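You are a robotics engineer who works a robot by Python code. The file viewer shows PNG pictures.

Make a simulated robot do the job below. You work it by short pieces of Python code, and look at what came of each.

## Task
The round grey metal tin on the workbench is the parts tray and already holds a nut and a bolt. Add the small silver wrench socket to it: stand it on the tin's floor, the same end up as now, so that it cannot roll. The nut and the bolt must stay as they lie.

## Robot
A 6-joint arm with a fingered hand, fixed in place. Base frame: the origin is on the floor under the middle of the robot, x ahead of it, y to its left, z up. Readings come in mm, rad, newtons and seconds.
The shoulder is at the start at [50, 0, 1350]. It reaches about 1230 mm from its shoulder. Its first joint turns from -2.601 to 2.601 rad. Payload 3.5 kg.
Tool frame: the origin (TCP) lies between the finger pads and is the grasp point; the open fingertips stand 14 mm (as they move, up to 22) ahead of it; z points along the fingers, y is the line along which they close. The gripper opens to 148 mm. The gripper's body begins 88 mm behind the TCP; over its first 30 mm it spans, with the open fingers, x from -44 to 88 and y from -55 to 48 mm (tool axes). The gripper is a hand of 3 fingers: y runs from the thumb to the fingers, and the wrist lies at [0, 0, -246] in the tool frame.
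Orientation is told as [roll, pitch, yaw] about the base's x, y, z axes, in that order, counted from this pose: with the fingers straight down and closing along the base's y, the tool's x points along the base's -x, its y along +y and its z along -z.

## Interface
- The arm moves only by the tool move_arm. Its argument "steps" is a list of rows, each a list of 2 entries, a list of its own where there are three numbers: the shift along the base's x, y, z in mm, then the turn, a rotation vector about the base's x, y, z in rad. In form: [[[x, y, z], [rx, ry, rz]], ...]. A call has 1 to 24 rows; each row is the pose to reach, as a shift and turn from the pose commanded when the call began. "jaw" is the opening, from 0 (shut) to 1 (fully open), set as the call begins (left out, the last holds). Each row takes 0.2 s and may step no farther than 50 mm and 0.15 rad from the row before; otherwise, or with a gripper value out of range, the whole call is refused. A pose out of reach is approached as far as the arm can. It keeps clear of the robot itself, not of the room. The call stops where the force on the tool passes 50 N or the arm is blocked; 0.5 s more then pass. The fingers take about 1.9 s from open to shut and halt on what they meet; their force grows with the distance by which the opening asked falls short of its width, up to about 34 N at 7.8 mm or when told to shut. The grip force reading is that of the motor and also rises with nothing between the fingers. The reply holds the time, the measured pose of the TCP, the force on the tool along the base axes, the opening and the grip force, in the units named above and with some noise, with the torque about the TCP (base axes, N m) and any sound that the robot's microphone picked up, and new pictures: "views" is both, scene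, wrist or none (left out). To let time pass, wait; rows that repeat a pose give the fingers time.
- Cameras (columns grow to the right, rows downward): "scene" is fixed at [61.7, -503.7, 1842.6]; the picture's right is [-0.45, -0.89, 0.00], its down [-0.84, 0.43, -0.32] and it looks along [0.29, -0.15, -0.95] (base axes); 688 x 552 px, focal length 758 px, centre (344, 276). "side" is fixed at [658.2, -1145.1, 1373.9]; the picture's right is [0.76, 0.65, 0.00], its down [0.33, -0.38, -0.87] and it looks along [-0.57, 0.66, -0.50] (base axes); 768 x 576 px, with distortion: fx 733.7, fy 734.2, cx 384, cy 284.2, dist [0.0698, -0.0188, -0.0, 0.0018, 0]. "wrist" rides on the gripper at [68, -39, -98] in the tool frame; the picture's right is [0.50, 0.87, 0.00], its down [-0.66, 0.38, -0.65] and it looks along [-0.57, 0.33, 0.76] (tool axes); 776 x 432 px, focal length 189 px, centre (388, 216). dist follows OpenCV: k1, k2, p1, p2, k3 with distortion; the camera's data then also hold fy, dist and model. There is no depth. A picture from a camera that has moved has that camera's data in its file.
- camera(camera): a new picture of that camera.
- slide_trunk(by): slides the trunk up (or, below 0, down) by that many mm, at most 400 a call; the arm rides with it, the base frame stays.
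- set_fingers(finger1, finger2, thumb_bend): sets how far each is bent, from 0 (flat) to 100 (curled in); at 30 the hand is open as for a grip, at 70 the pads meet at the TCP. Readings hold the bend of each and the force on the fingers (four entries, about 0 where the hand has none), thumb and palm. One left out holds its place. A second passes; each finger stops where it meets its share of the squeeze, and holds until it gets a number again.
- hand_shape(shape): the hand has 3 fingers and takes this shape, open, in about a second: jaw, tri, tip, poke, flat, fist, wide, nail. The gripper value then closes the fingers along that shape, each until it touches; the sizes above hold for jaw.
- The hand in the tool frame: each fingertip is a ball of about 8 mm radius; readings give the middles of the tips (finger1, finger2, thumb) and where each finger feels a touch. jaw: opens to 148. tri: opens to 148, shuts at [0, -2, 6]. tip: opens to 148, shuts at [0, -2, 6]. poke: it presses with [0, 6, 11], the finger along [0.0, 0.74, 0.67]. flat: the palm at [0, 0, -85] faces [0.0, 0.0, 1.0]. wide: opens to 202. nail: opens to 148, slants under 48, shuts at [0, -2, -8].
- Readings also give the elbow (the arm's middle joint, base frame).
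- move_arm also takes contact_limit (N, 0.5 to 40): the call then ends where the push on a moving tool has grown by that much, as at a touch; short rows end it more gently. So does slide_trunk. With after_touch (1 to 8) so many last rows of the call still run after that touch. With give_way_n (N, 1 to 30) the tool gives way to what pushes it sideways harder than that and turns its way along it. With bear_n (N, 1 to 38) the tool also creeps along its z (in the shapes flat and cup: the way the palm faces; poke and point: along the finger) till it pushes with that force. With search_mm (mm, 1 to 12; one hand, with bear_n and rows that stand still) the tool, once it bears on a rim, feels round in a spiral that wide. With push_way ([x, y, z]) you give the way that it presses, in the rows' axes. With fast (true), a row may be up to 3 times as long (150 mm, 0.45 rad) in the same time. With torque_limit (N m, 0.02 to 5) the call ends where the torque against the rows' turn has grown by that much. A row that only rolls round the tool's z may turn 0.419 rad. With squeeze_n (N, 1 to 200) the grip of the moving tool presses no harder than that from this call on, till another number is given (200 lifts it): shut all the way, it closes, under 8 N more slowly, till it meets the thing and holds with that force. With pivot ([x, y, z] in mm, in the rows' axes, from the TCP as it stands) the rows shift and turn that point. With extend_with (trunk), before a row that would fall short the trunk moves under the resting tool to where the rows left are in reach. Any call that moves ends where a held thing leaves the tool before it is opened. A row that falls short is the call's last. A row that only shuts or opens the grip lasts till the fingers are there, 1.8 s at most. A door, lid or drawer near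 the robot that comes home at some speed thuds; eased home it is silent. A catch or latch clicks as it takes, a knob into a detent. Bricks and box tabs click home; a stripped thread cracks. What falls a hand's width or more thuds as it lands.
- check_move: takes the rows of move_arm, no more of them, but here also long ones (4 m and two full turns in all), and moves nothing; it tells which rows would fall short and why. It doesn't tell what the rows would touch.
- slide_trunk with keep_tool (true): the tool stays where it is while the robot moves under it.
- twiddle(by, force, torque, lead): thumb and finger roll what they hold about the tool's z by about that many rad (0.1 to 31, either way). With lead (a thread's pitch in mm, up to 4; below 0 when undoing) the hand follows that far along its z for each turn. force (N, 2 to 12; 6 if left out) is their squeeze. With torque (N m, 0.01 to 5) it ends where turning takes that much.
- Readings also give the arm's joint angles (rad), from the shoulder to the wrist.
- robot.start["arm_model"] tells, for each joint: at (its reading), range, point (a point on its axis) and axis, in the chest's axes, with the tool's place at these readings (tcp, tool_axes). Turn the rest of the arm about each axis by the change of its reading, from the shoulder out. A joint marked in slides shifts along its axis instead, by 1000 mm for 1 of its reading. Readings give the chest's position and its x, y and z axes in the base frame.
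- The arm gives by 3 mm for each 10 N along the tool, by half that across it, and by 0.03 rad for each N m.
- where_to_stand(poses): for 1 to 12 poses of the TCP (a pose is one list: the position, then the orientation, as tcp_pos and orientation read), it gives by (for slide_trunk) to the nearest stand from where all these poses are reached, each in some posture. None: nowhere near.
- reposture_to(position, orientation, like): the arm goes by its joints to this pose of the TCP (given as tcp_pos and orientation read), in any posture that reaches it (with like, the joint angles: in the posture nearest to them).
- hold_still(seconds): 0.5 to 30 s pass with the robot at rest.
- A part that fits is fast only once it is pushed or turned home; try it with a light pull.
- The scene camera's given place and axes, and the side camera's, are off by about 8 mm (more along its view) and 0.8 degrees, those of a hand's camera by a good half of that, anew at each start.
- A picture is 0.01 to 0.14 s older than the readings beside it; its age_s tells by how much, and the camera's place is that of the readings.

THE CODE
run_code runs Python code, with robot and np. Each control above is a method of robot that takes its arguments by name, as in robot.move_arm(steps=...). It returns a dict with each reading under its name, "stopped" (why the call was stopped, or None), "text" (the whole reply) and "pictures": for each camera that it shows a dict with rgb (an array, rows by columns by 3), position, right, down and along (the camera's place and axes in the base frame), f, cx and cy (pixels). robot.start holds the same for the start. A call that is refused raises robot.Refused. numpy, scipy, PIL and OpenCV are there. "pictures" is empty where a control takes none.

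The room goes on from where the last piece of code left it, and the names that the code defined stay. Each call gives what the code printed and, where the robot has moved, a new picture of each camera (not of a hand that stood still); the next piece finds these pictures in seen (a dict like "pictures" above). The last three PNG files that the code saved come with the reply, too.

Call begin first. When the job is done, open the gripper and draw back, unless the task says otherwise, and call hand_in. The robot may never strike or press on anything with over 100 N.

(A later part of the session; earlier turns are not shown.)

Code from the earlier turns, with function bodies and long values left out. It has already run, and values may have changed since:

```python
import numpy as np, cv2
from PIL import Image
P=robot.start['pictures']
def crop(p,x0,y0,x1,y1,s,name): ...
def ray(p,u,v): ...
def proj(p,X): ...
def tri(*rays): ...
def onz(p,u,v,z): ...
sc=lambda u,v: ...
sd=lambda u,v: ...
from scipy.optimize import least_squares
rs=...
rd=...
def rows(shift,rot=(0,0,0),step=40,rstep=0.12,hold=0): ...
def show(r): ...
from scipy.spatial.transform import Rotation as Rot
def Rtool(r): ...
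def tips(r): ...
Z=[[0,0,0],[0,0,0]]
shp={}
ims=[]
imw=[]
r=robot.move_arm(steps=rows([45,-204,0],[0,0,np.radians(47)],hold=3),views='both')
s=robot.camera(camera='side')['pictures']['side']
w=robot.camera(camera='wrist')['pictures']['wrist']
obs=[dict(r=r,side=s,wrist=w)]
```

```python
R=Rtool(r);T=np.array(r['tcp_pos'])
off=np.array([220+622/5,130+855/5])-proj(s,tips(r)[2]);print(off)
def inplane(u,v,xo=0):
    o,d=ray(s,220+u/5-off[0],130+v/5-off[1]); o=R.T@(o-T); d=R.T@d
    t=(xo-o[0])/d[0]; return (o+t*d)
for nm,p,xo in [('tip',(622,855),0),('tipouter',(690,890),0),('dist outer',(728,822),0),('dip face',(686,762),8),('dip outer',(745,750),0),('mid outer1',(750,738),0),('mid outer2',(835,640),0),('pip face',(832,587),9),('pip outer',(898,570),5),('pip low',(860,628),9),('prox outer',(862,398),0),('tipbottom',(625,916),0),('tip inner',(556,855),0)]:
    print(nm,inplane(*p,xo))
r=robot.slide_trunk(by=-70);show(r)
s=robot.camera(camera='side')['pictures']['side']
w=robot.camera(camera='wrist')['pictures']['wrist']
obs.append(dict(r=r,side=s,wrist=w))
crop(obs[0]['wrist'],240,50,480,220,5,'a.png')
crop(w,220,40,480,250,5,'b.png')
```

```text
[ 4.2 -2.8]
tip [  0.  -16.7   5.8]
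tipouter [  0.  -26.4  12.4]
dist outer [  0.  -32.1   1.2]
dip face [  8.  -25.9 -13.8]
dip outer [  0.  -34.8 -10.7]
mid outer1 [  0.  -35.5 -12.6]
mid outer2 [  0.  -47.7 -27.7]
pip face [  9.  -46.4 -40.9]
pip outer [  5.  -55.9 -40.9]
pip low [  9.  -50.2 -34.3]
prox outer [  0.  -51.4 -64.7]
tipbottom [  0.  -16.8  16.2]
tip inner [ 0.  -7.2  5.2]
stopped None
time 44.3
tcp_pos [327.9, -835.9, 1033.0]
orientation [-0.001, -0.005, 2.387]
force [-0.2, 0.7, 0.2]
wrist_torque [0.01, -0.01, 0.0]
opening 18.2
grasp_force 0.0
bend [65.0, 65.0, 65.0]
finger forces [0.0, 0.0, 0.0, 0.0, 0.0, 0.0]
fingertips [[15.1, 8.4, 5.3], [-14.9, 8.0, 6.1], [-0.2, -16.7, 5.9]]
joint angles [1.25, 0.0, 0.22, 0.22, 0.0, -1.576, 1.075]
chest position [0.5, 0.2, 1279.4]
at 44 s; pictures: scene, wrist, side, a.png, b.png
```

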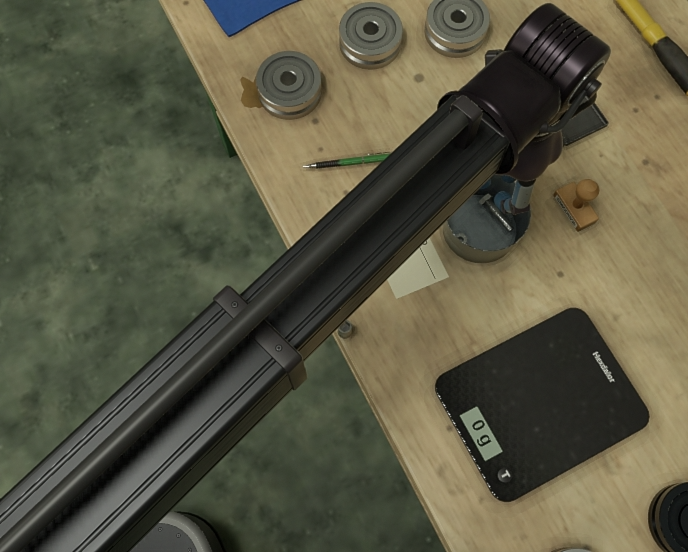

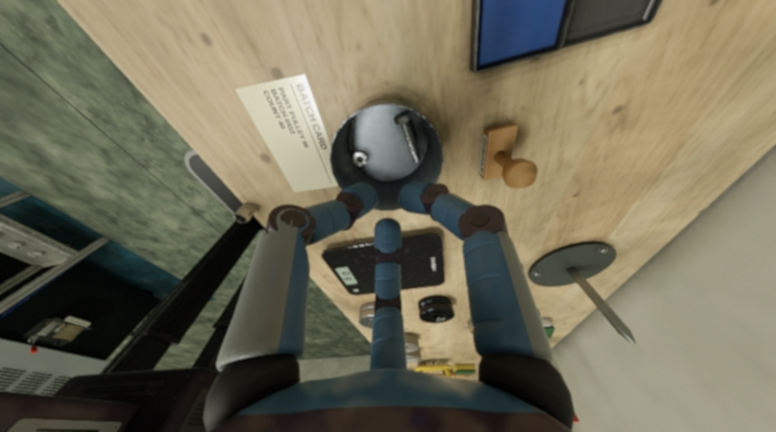

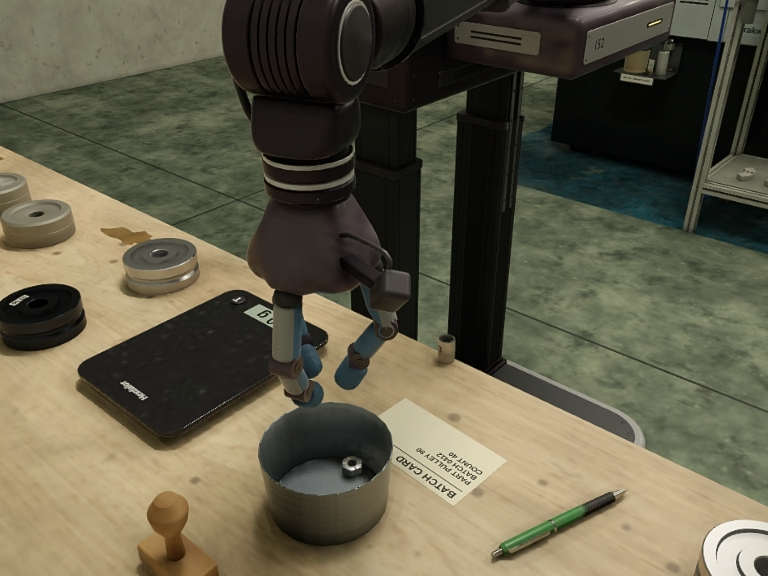

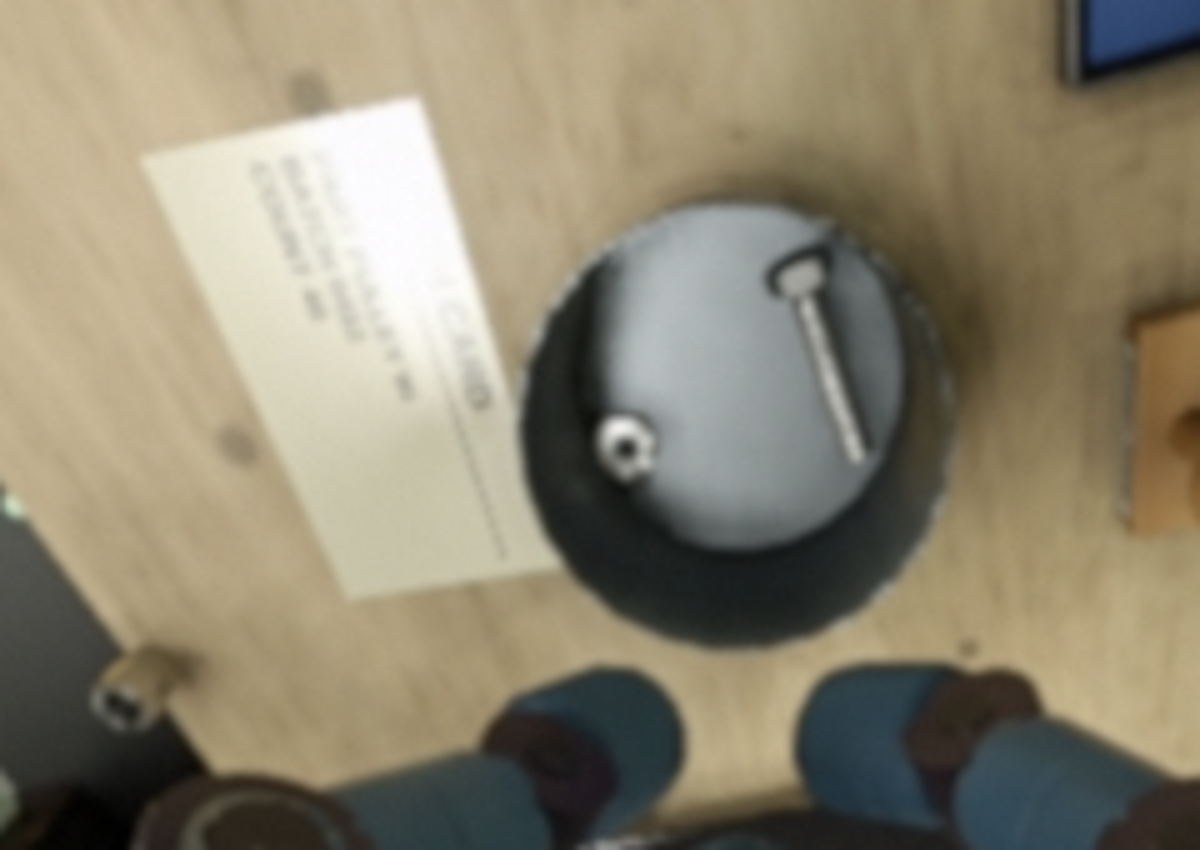

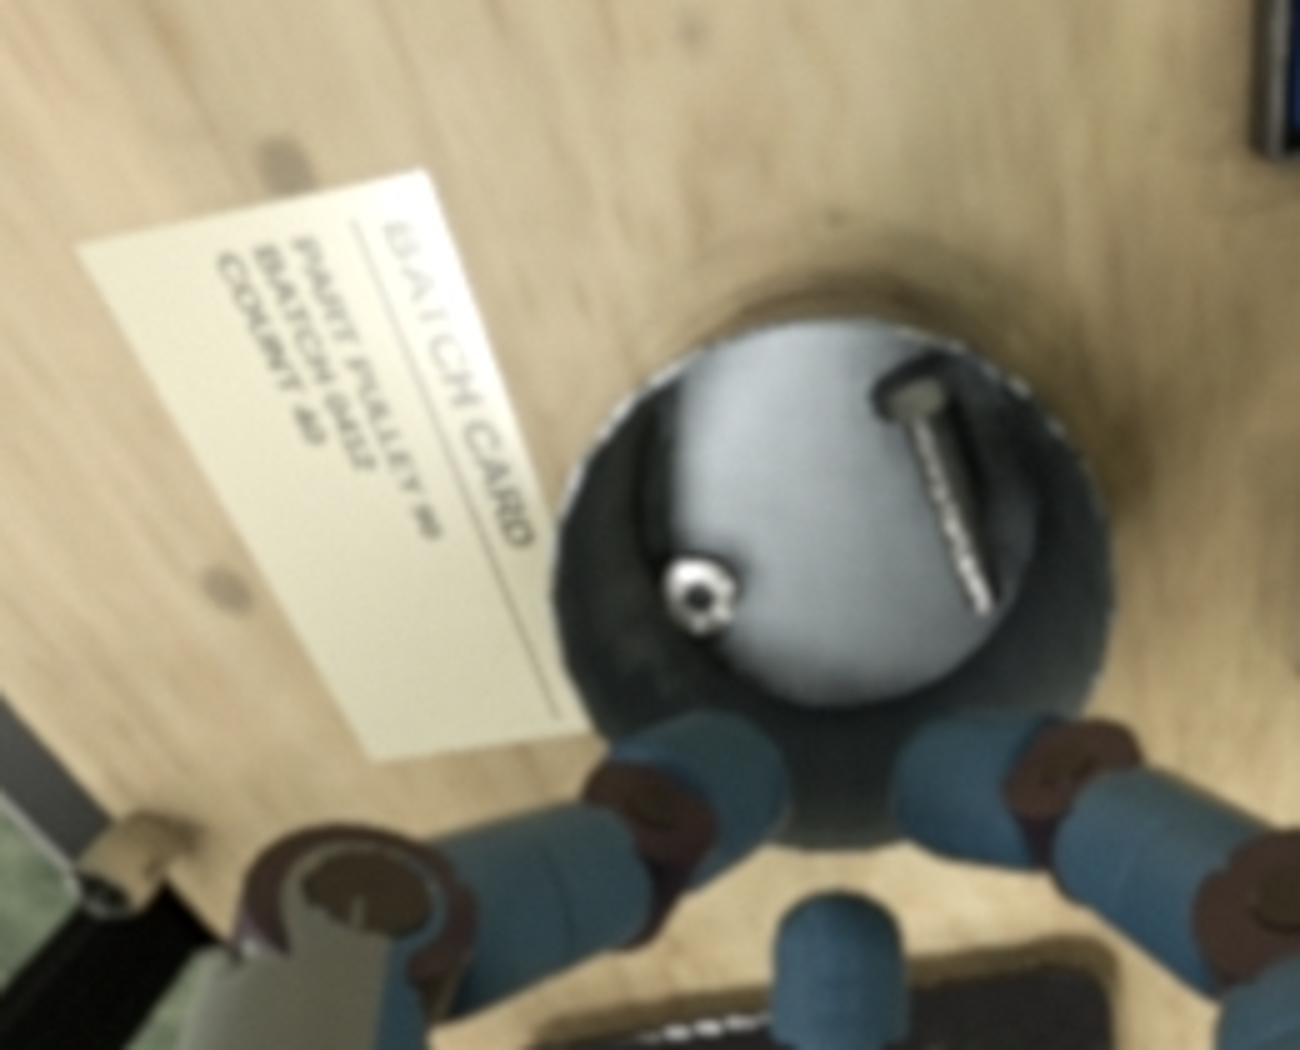

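```python
def snap(r=None):
    r=robot.hold_still(seconds=0.5)
    d=dict(r=r)
    for c in ('side','wrist','scene'): d[c]=robot.camera(camera=c)['pictures'][c]
    obs.append(d);return d
for dy in (90,90):
    r=robot.move_arm(steps=rows([0,0,0],[0,0,np.radians(dy)],rstep=0.15,hold=2))
    d=snap(); print(d['r']['tcp_pos'],d['r']['orientation'])
crop(obs[2]['wrist'],220,20,560,250,4,'a.png')
crop(obs[3]['wrist'],220,20,560,250,4,'b.png')
```

```text
[326.8, -835.0, 1034.3] [0.001, 0.002, -2.323]
[326.8, -833.6, 1034.9] [0.001, 0.005, -0.751]
at 51 s; pictures: scene, wrist, side, a.png, b.png
```

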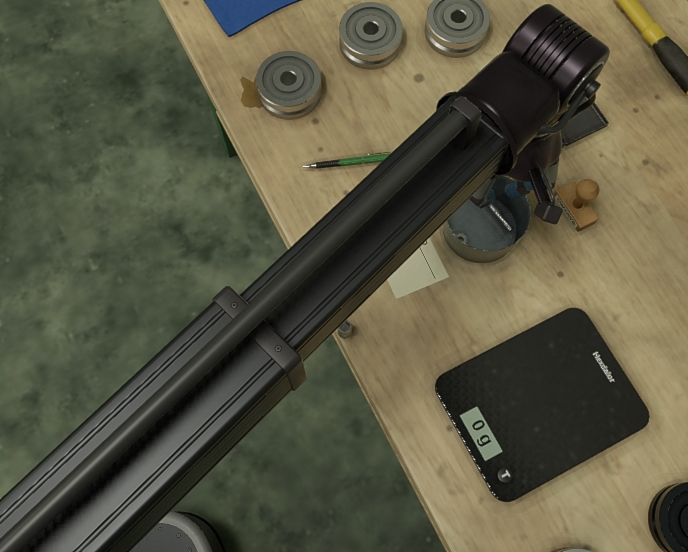

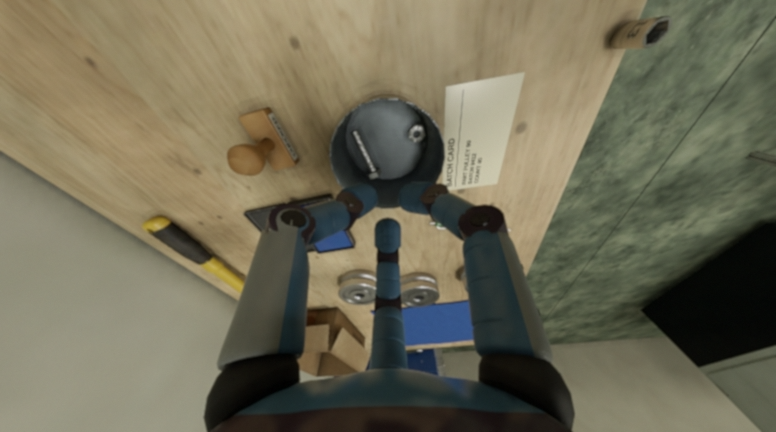

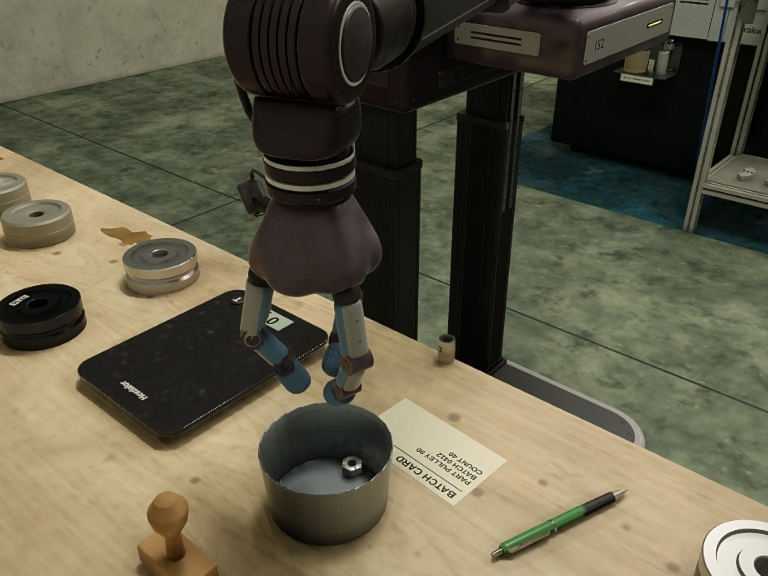

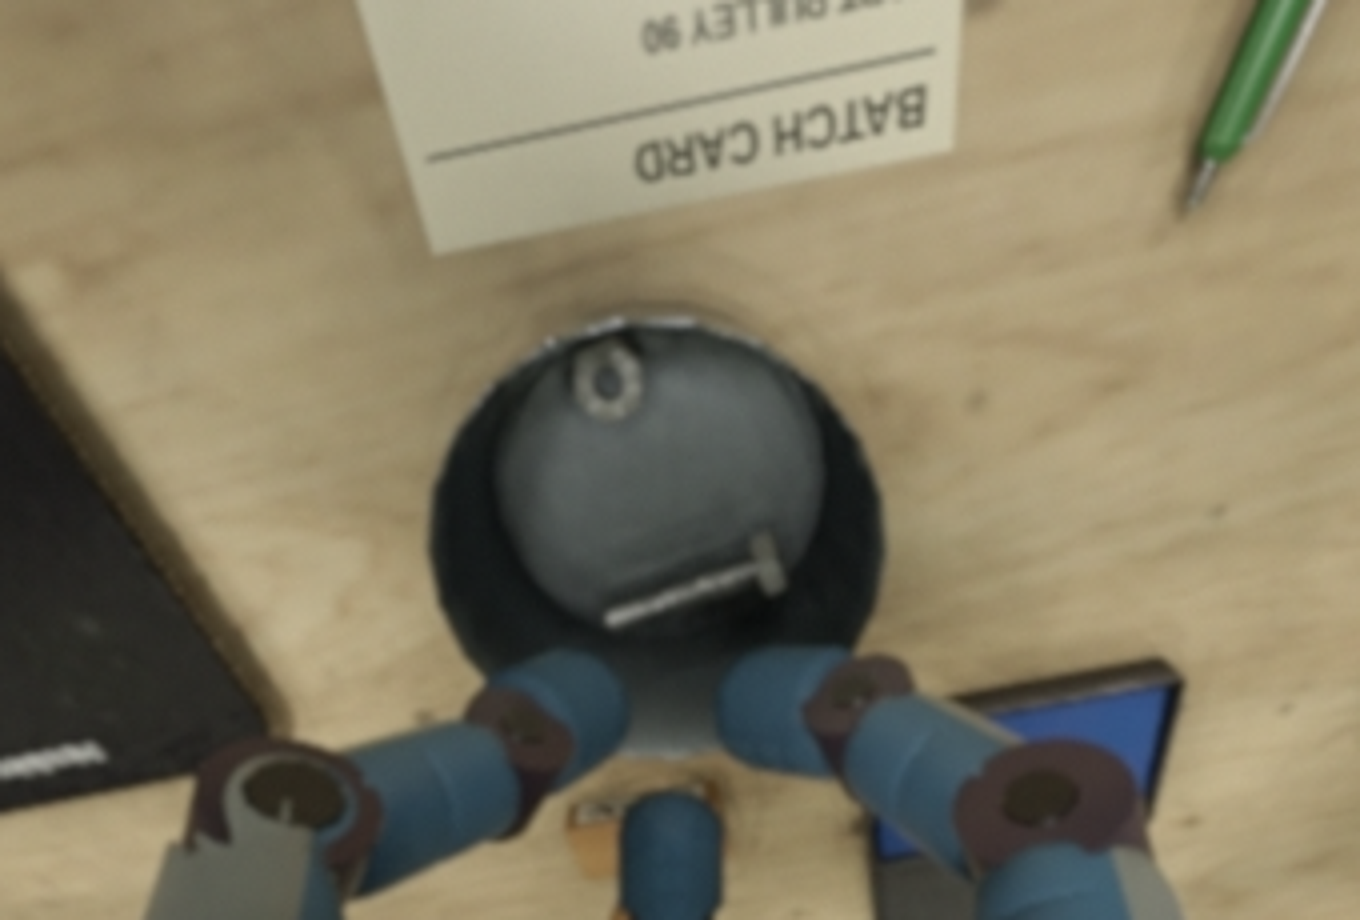

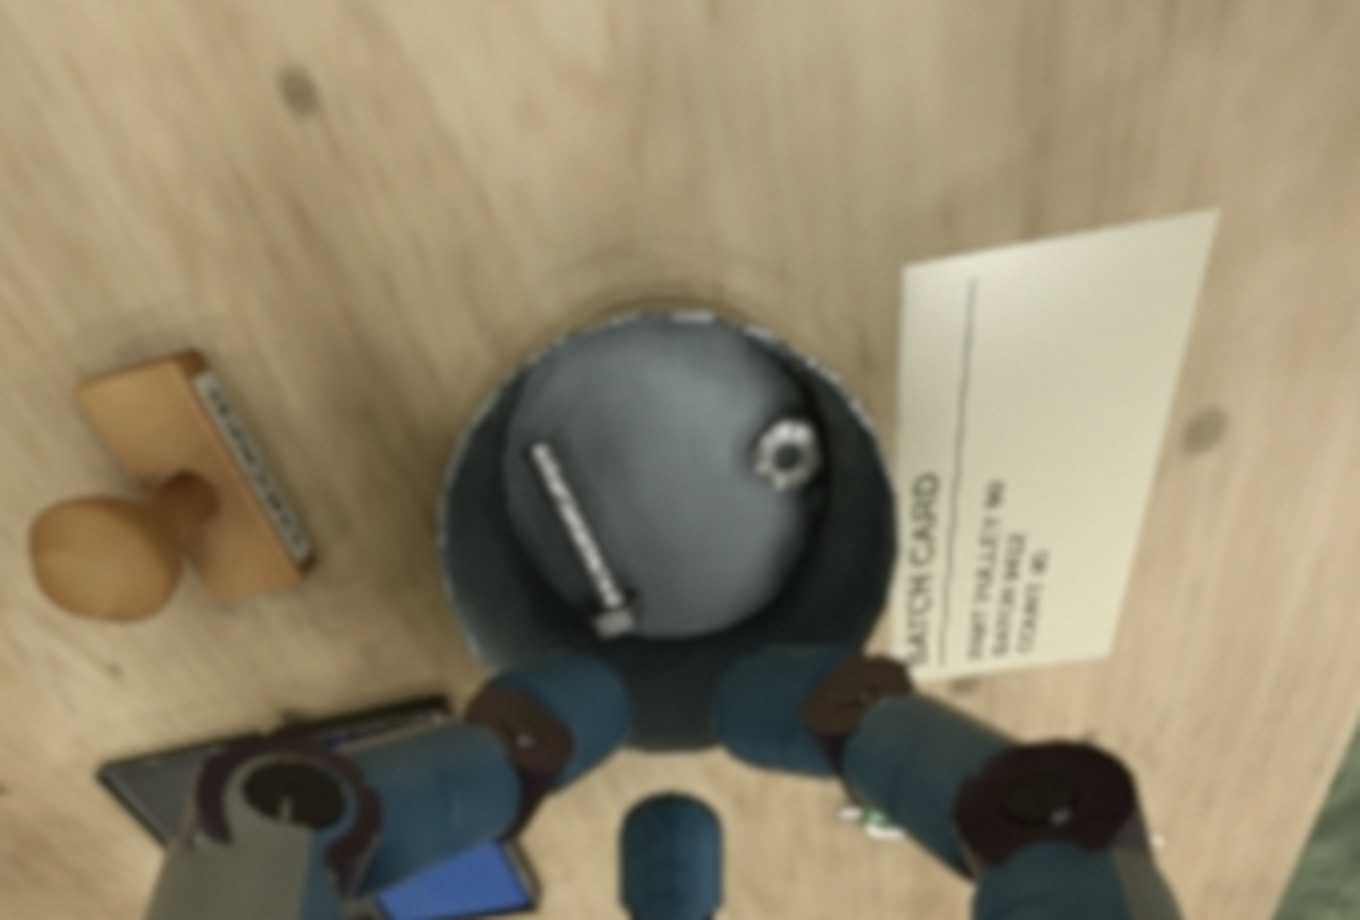

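```python
r=robot.move_arm(steps=rows([-44,222,0],[0,0,np.radians(-60)],rstep=0.15,step=30,hold=2),jaw=0.33)
r=robot.slide_trunk(by=-45)
d=snap(); print(d['r']['tcp_pos'],d['r']['orientation'])
r=robot.move_arm(steps=rows([0,0,0],[0,0,np.radians(-120)],rstep=0.15,hold=2))
d=snap(); print(d['r']['tcp_pos'],d['r']['orientation'])
crop(obs[4]['wrist'],220,0,560,230,4,'a.png')
crop(obs[5]['wrist'],220,0,560,230,4,'b.png')
crop(obs[5]['side'],380,240,520,380,8,'c.png')
print([proj(d['side'],t) for t in tips(d['r'])])
```

```text
[282.7, -613.7, 990.5] [0.004, 0.001, -1.792]
[282.5, -613.4, 990.5] [0.003, 0.001, 2.389]
[array([435.2, 313.8]), array([426.5, 286.6]), array([477.6, 297.4])]
at 58 s; pictures: scene, wrist, side, a.png, b.png, c.png
```

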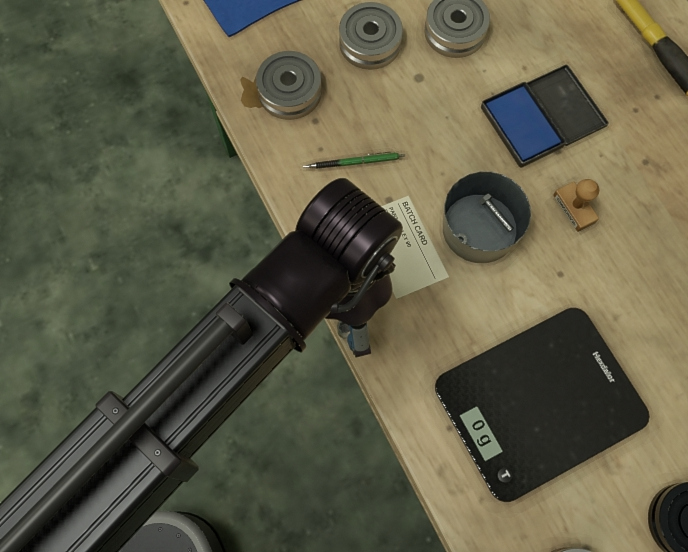

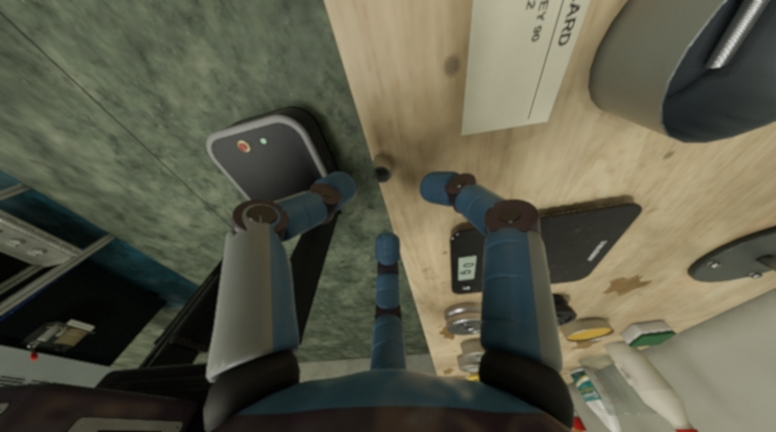

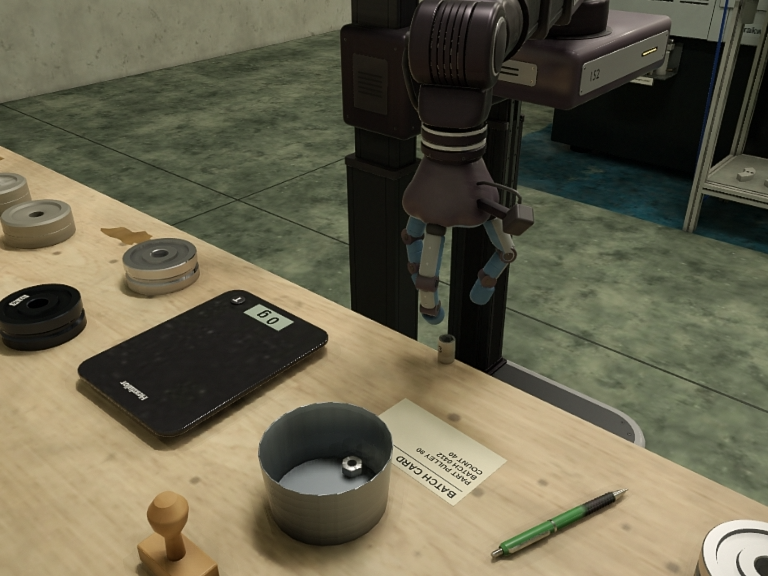

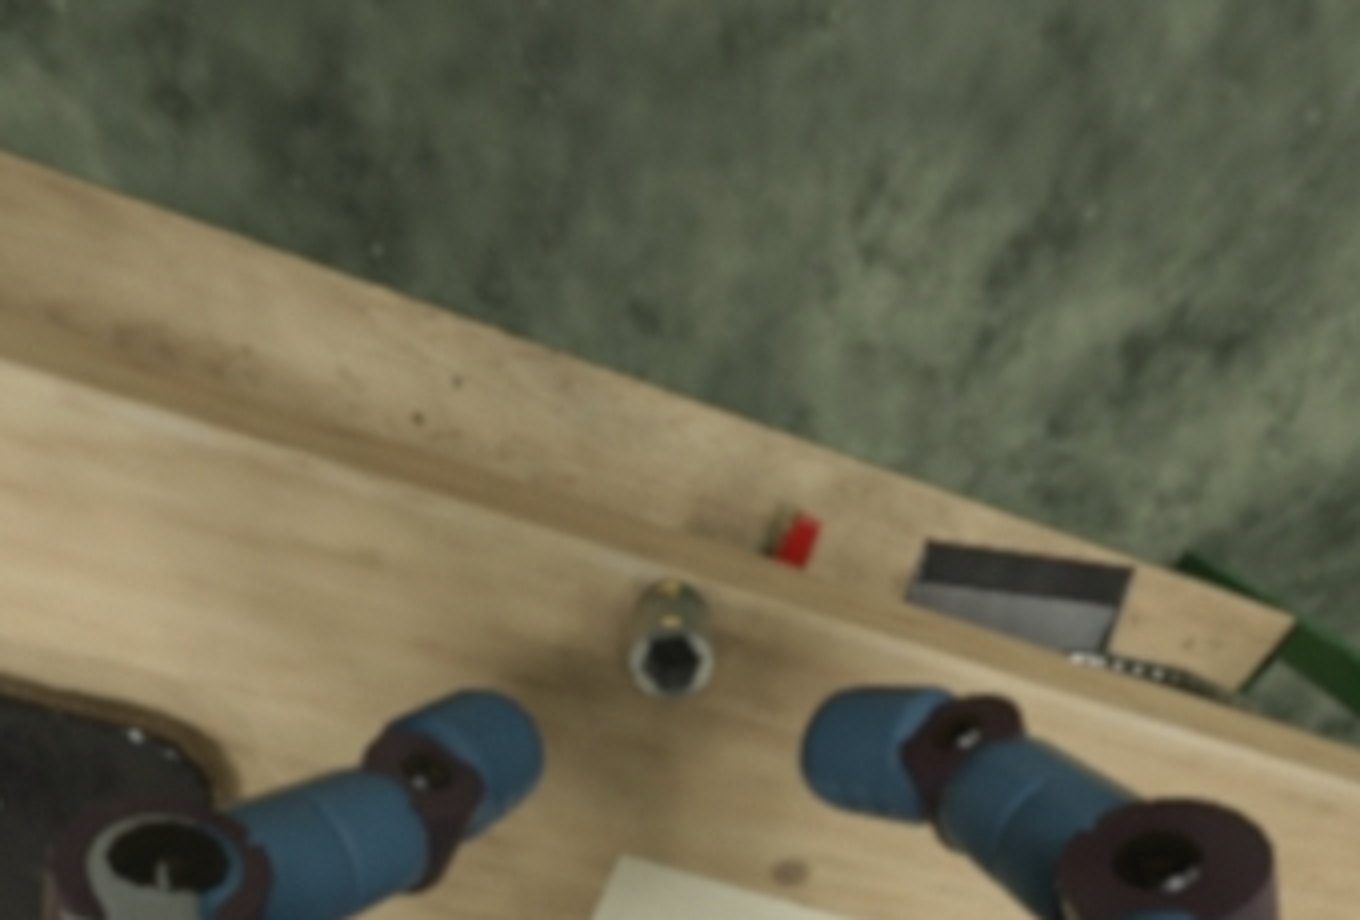

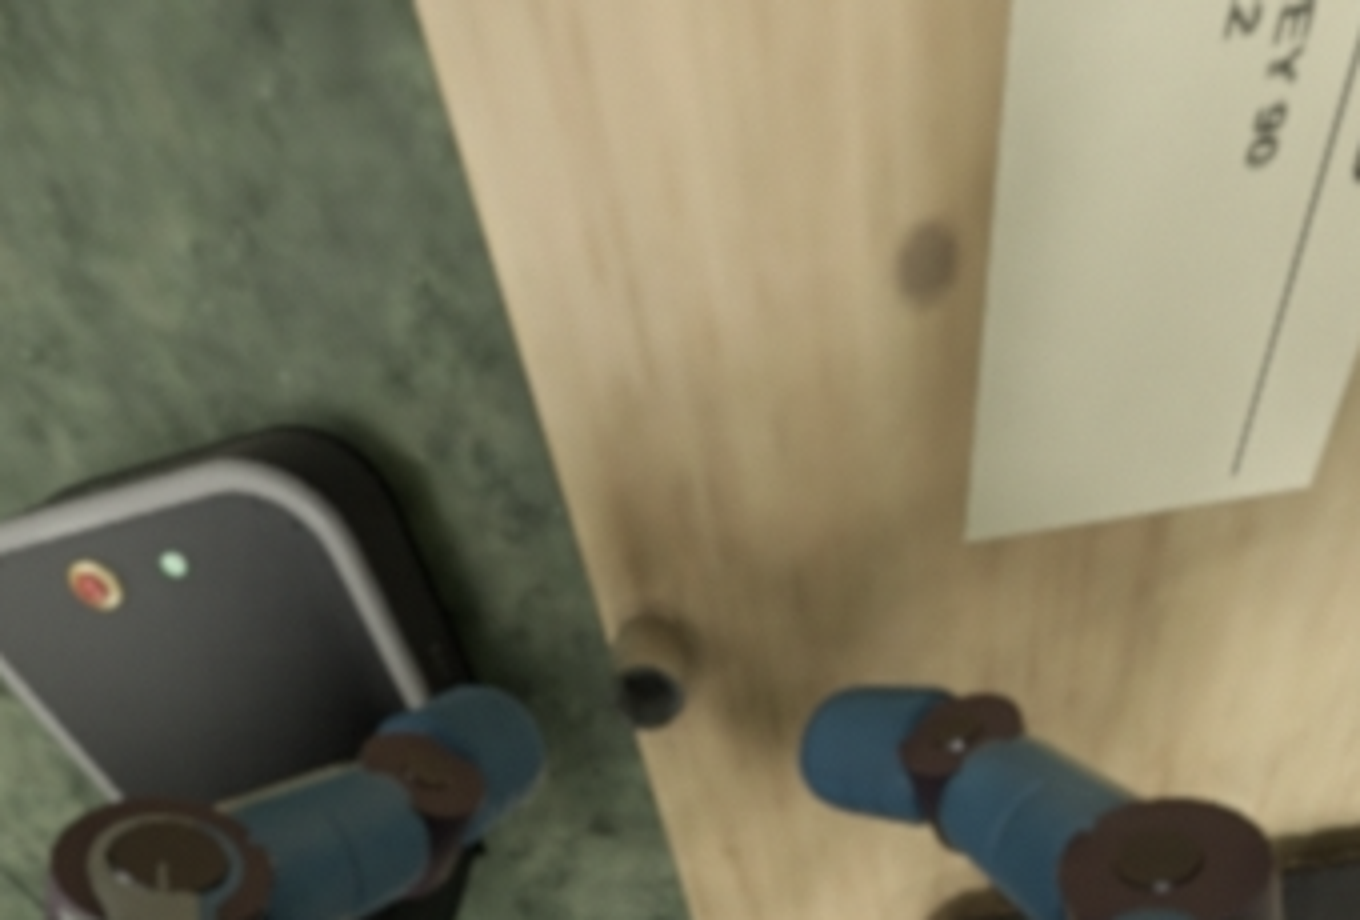

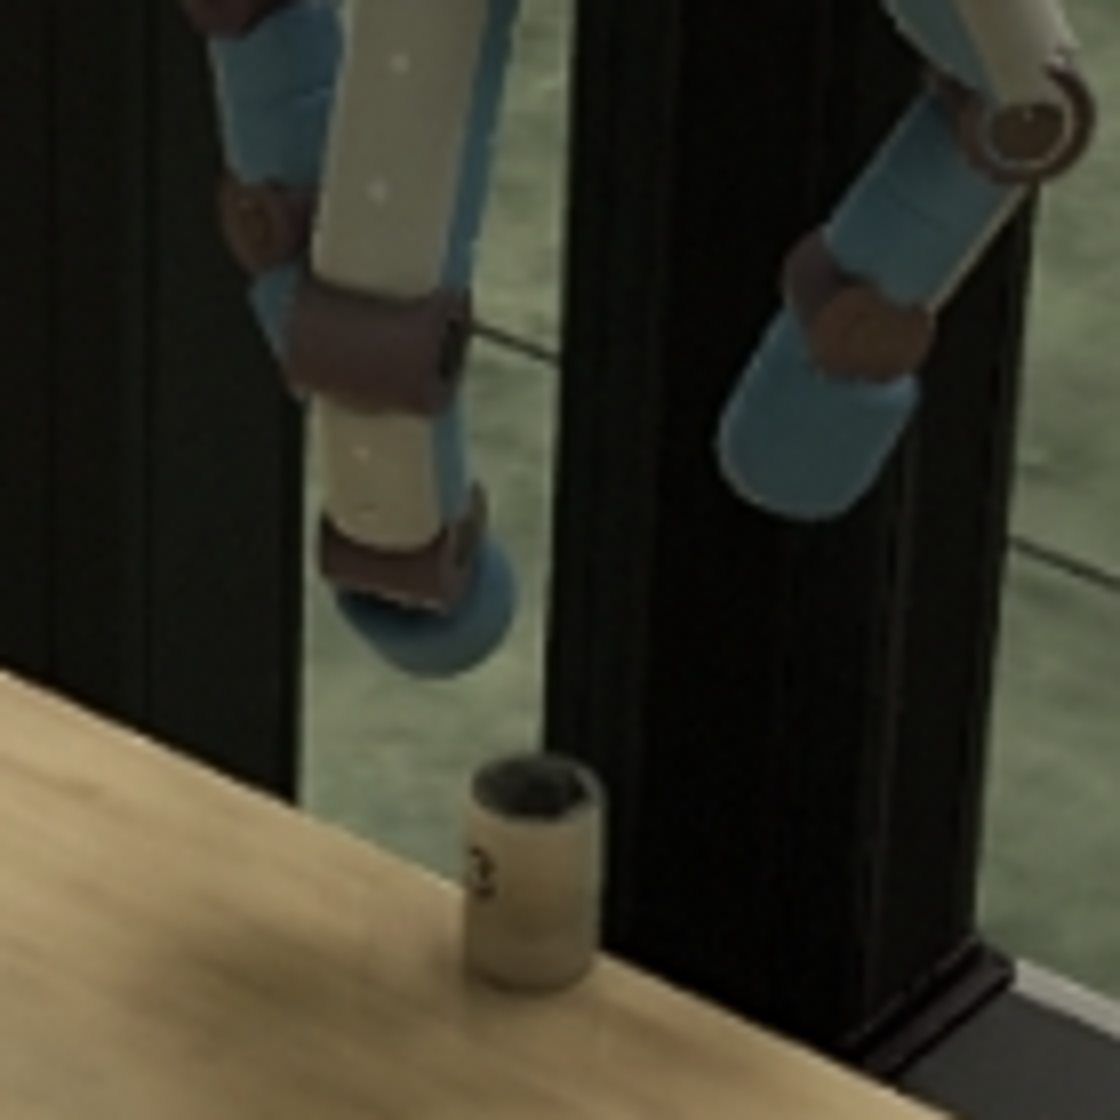

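```python
def C(x0,y0,s): return lambda u,v:(x0+u/s,y0+v/s)
w0,w1,w2,w4=C(240,50,5),C(220,40,5),C(220,20,4),C(220,0,4)
views=[ # (kind, pic, points, rim)
('scene',P['scene'],dict(c1=sc(307,554),c2=sc(354,143),c3=sc(150,224),c4=sc(516,466),k1=sc(203,425),nut=sc(565,314),st=sc(98,664)),rs),
('side',P['side'],dict(c1=sd(663,312),c2=sd(855,744),c3=(506.5,459),k1=sd(856,388),nut=sd(448,571),st=C(380,240,8)(535,787)),rd),
('wrist',obs[0]['wrist'],dict(c3=w0(141,157),c2=w0(417,95),c1=w0(349,600),k1=w0(237,445),nut=w0(626,447),st=w0(122,706)),[w0(*p) for p in [(520,420),(545,325),(620,240),(730,198),(840,228),(920,305),(955,410),(935,520),(870,605),(745,648),(620,610),(545,525)]]),
('wrist',obs[1]['wrist'],dict(c3=w1(75,247),c2=w1(425,167),c1=w1(373,762),k1=w1(227,590),nut=w1(699,597)),[w1(*p) for p in [(553,590),(580,470),(650,385),(740,330),(840,315),(950,340),(1040,405),(1100,500),(1113,590),(1090,700),(840,850),(590,720)]]),
('wrist',obs[2]['wrist'],dict(c4=w2(435,254),c2=w2(953,149),nut=w2(608,380)),[w2(*p) for p in [(432,530),(460,440),(550,345),(660,318),(770,350),(850,430),(884,540),(865,630),(670,755),(460,640)]]),
('wrist',obs[3]['wrist'],dict(c4=w2(903,266),c1=w2(1219,208),c3=w2(1110,654),k1=w2(1204,430),nut=w2(788,455)),[w2(*p) for p in [(440,530),(465,430),(540,355),(680,314),(780,345),(860,415),(897,530),(875,620),(670,750),(470,645)]]),
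('wrist',obs[4]['wrist'],dict(st=w4(672,661),c1=w4(622,855),k1=w4(790,873)),[]),
('wrist',obs[5]['wrist'],dict(st=w4(650,695),c1=w4(967,542),c4=w4(1311,485),k1=w4(928,262)),[]),
]
known=[('side',obs[0]['side'],tips(obs[0]['r'])[2],(220+622/5,130+855/5),0.8),
('side',obs[5]['side'],tips(obs[5]['r'])[2],(380+800/8,240+442/8),0.8),
('wrist',obs[5]['wrist'],tips(obs[5]['r'])[2],w4(482,745),1.5),
('wrist',obs[5]['wrist'],tips(obs[5]['r'])[0],w4(865,752),1.5)]
def corr(p,c):
    M=np.array([p['right'],p['down'],p['along']]).T
    q=dict(p);q['position']=np.array(p['position'])+M@c[:3]
    M2=M@Rot.from_rotvec(c[3:6]/1000).as_matrix()
    q['right'],q['down'],q['along']=M2.T
    return q
names=['c1','c2','c3','c4','k1']
def unpack(x):
    cam=dict(scene=x[0:6],side=x[6:12],wrist=x[12:18]);zt=x[18]
    pts={n:np.array([x[19+2*i],x[20+2*i],zt]) for i,n in enumerate(names)}
    pts['nut']=x[29:32];pts['st']=x[32:35];rim=x[35:39]
    return cam,zt,pts,rim,x[39:].reshape(-1,6)
def res(x):
    cam,zt,pts,rim,pv=unpack(x);o=[]
    for i,(k,p,ob,rm) in enumerate(views):
        q=corr(p,cam[k]+pv[i]*(k=='wrist'))
        for n,uv in ob.items(): o+=list((proj(q,pts[n])-uv)/0.5)
        for uv in rm:
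            X=onz(q,*uv,rim[2]);dist=np.linalg.norm(X-q['position'])
            o.append((np.hypot(*(X[:2]-rim[:2]))-rim[3])/(dist/q['f'])/0.7)
    for k,p,X,uv,sg in known: o+=list((proj(corr(p,cam[k]),X)-uv)/sg)
    for k,sg in (('scene',1),('side',1),('wrist',.6)): o+=list(cam[k]/(sg*np.array([5,5,8,9,9,9])))
    o+=list((pv/np.array([.5,.5,.5,2,2,2])).ravel())
    return np.array(o)
x0=np.r_[np.zeros(18),909,291,-693,412,-776,416,-701,288,-768,345,-690,322,-805,921,283,-613,936,327,-837,965,54,np.zeros(6*len(views))]
sol=least_squares(res,x0,loss='soft_l1',f_scale=1.5)
cam,zt,pts,rim,pv=unpack(sol.x)
cov=np.sqrt(np.diag(np.linalg.inv(sol.jac.T@sol.jac)))
print(cam,zt,pts,rim,sep='\n');print('sd',cov[18],cov[29:39]);print(np.sqrt(np.mean(sol.fun**2)),np.abs(sol.fun).max())
qs=corr(P['side'],cam['side'])
c8=C(380,240,8)
print('sock edges',onz(qs,*c8(467,787),pts['st'][2]),onz(qs,*c8(604,787),pts['st'][2]),'base front',onz(qs,*c8(528,992),zt))
print('tin base front',onz(qs,*sd(350,902),zt))
```

```text
{'scene': array([-0.3, -1.3, -3.2, -5.3, -4.7,  7.9]), 'side': array([-3.2,  0.6, -1.4, -2.3,  2.2, -1.9]), 'wrist': array([-0.2,  0.1, -4.6,  8.2,  3.1,  1. ])}
902.8145141803031
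{'c1': array([ 289.3, -688.6,  902.8]), 'c2': array([ 411. , -772.9,  902.8]), 'c3': array([ 415.3, -697. ,  902.8]), 'c4': array([ 284.1, -764.3,  902.8]), 'k1': array([ 344.2, -680.3,  902.8]), 'nut': array([ 319.8, -799.9,  913.8]), 'st': array([ 281.1, -608.9,  930.1])}
[ 325.1 -835.2  961.3   54.2]
sd 0.8905229017609662 [0.4 0.4 1.1 0.5 0.6 0.9 0.4 0.4 0.8 0.2]
0.642709604018183 4.148466822454263
sock edges [ 274.  -614.6  930.1] [ 287.8 -602.5  930.1] base front [ 286.4 -615.7  902.8]
tin base front [ 359.7 -871.4  902.8]
at 58 s; pictures: none, as the robot has not moved
```

```python
def meanpose(n=4):
    rr=[robot.hold_still(seconds=0.5) for _ in range(n)]
    return np.mean([q['tcp_pos'] for q in rr],0),np.mean([q['orientation'] for q in rr],0),np.mean([q['fingertips'] for q in rr],0),rr
T,O,F,rr=meanpose();print(T,O*1000,F,[q['tcp_pos'] for q in rr])
S=pts['st']
r=robot.move_arm(steps=rows([S[0]-T[0],S[1]-T[1],0],hold=3),jaw=0.24)
r=robot.slide_trunk(by=-40,contact_limit=3);print(r['stopped'])
d=snap();show(d['r'])
def overlay(d,name,extra=()):
    out=[]
    for k,box,s_ in (('wrist',(320,140,460,280),6),('side',(385,275,505,395),7)):
        q=corr(d[k],cam[k]);x0,y0,x1,y1=box
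        im=cv2.resize(d[k]['rgb'][y0:y1,x0:x1],None,fx=s_,fy=s_,interpolation=cv2.INTER_CUBIC).copy()
        def dot(X,col):
            u=(proj(q,X)-[x0,y0])*s_;cv2.circle(im,(int(u[0]),int(u[1])),2,col,-1)
        for a in np.arange(0,6.28,0.3):
            dot(S+9.1*np.array([np.cos(a),np.sin(a),0]),(255,0,0))
        for t in tips(d['r']): dot(t,(255,255,0))
        out.append(im)
    Image.fromarray(np.hstack(out)).save(name)
overlay(d,'a.png')
```

```text
[ 282.5 -613.4  990.5] [   3.    1. 2389.] [[ 27.1  16.2   5.7]
 [-27.9  16.4   6. ]
 [ -0.6 -32.6   6. ]] [[282.5, -613.4, 990.5], [282.5, -613.4, 990.5], [282.5, -613.4, 990.5], [282.5, -613.4, 990.5]]
None
stopped None
time 65.2
tcp_pos [280.8, -609.5, 949.7]
orientation [0.003, 0.001, 2.389]
force [-0.5, 0.2, 0.2]
wrist_torque [0.03, 0.02, -0.02]
opening 35.4
grasp_force 0.0
bend [60.0, 61.0, 60.0]
finger forces [0.0, 0.0, 0.0, 0.0, 0.0, 0.0]
fingertips [[22.0, 13.1, 5.5], [-22.2, 13.0, 6.4], [-0.5, -25.5, 6.4]]
joint angles [1.208, 0.0, 0.106, 0.106, -0.002, -1.569, 1.115]
chest position [-0.8, 0.0, 1194.8]
at 65 s; pictures: scene, wrist, side, a.png
```

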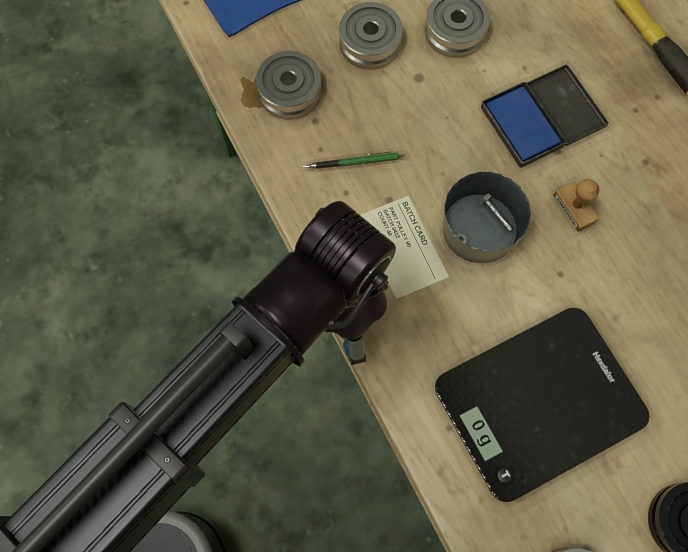

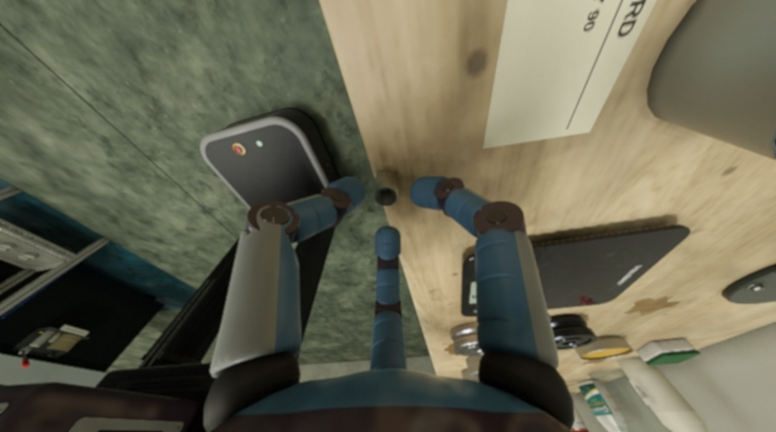

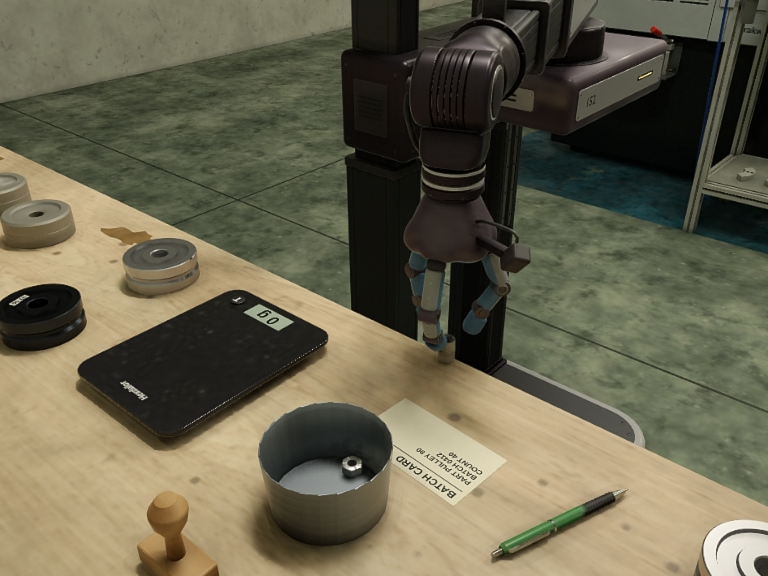

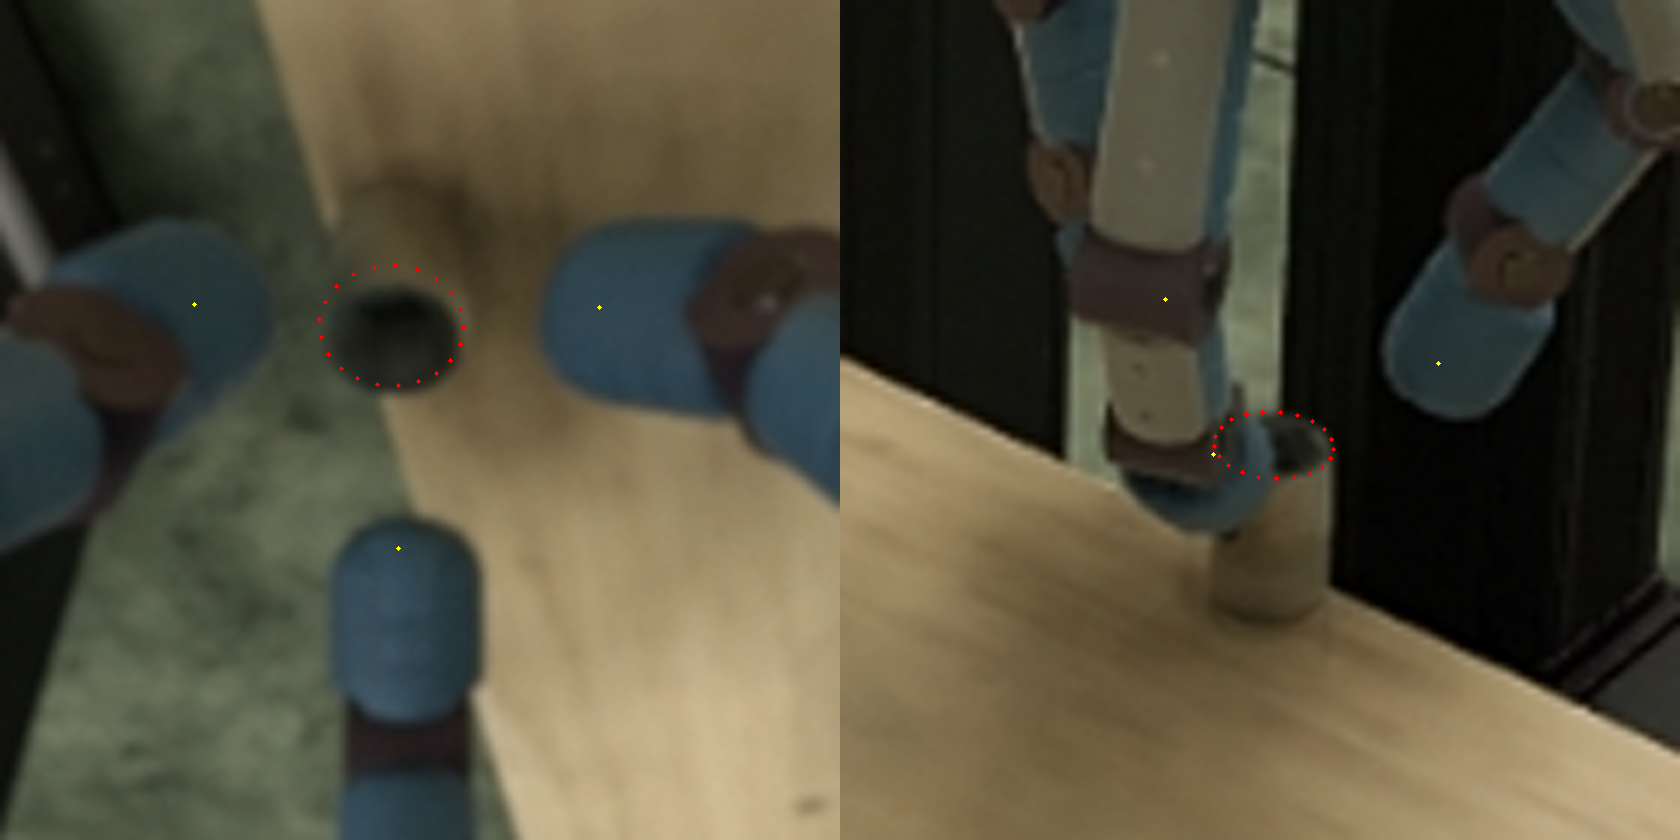

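```python
r=robot.move_arm(steps=rows([0.2,1.0,0],hold=3))
d1=snap();print(d1['r']['tcp_pos'],d1['r']['orientation'])
r=robot.move_arm(steps=rows([0,0,0],[0,0,np.pi/2],rstep=0.12,hold=3))
d2=snap();print(d2['r']['tcp_pos'],d2['r']['orientation'])
overlay(d1,'a.png');overlay(d2,'b.png')
r=robot.move_arm(steps=rows([0,0,0],[0,0,-np.pi/2],rstep=0.12,hold=3))
d3=snap();print(d3['r']['tcp_pos'],d3['r']['orientation'])
overlay(d3,'c.png')
```

```text
[281.0, -607.7, 949.5] [0.003, 0.001, 2.389]
[281.4, -607.5, 949.5] [0.005, 0.001, -2.321]
[281.0, -607.4, 949.5] [0.002, 0.0, 2.391]
at 75 s; pictures: scene, wrist, side, a.png, b.png, c.png
```

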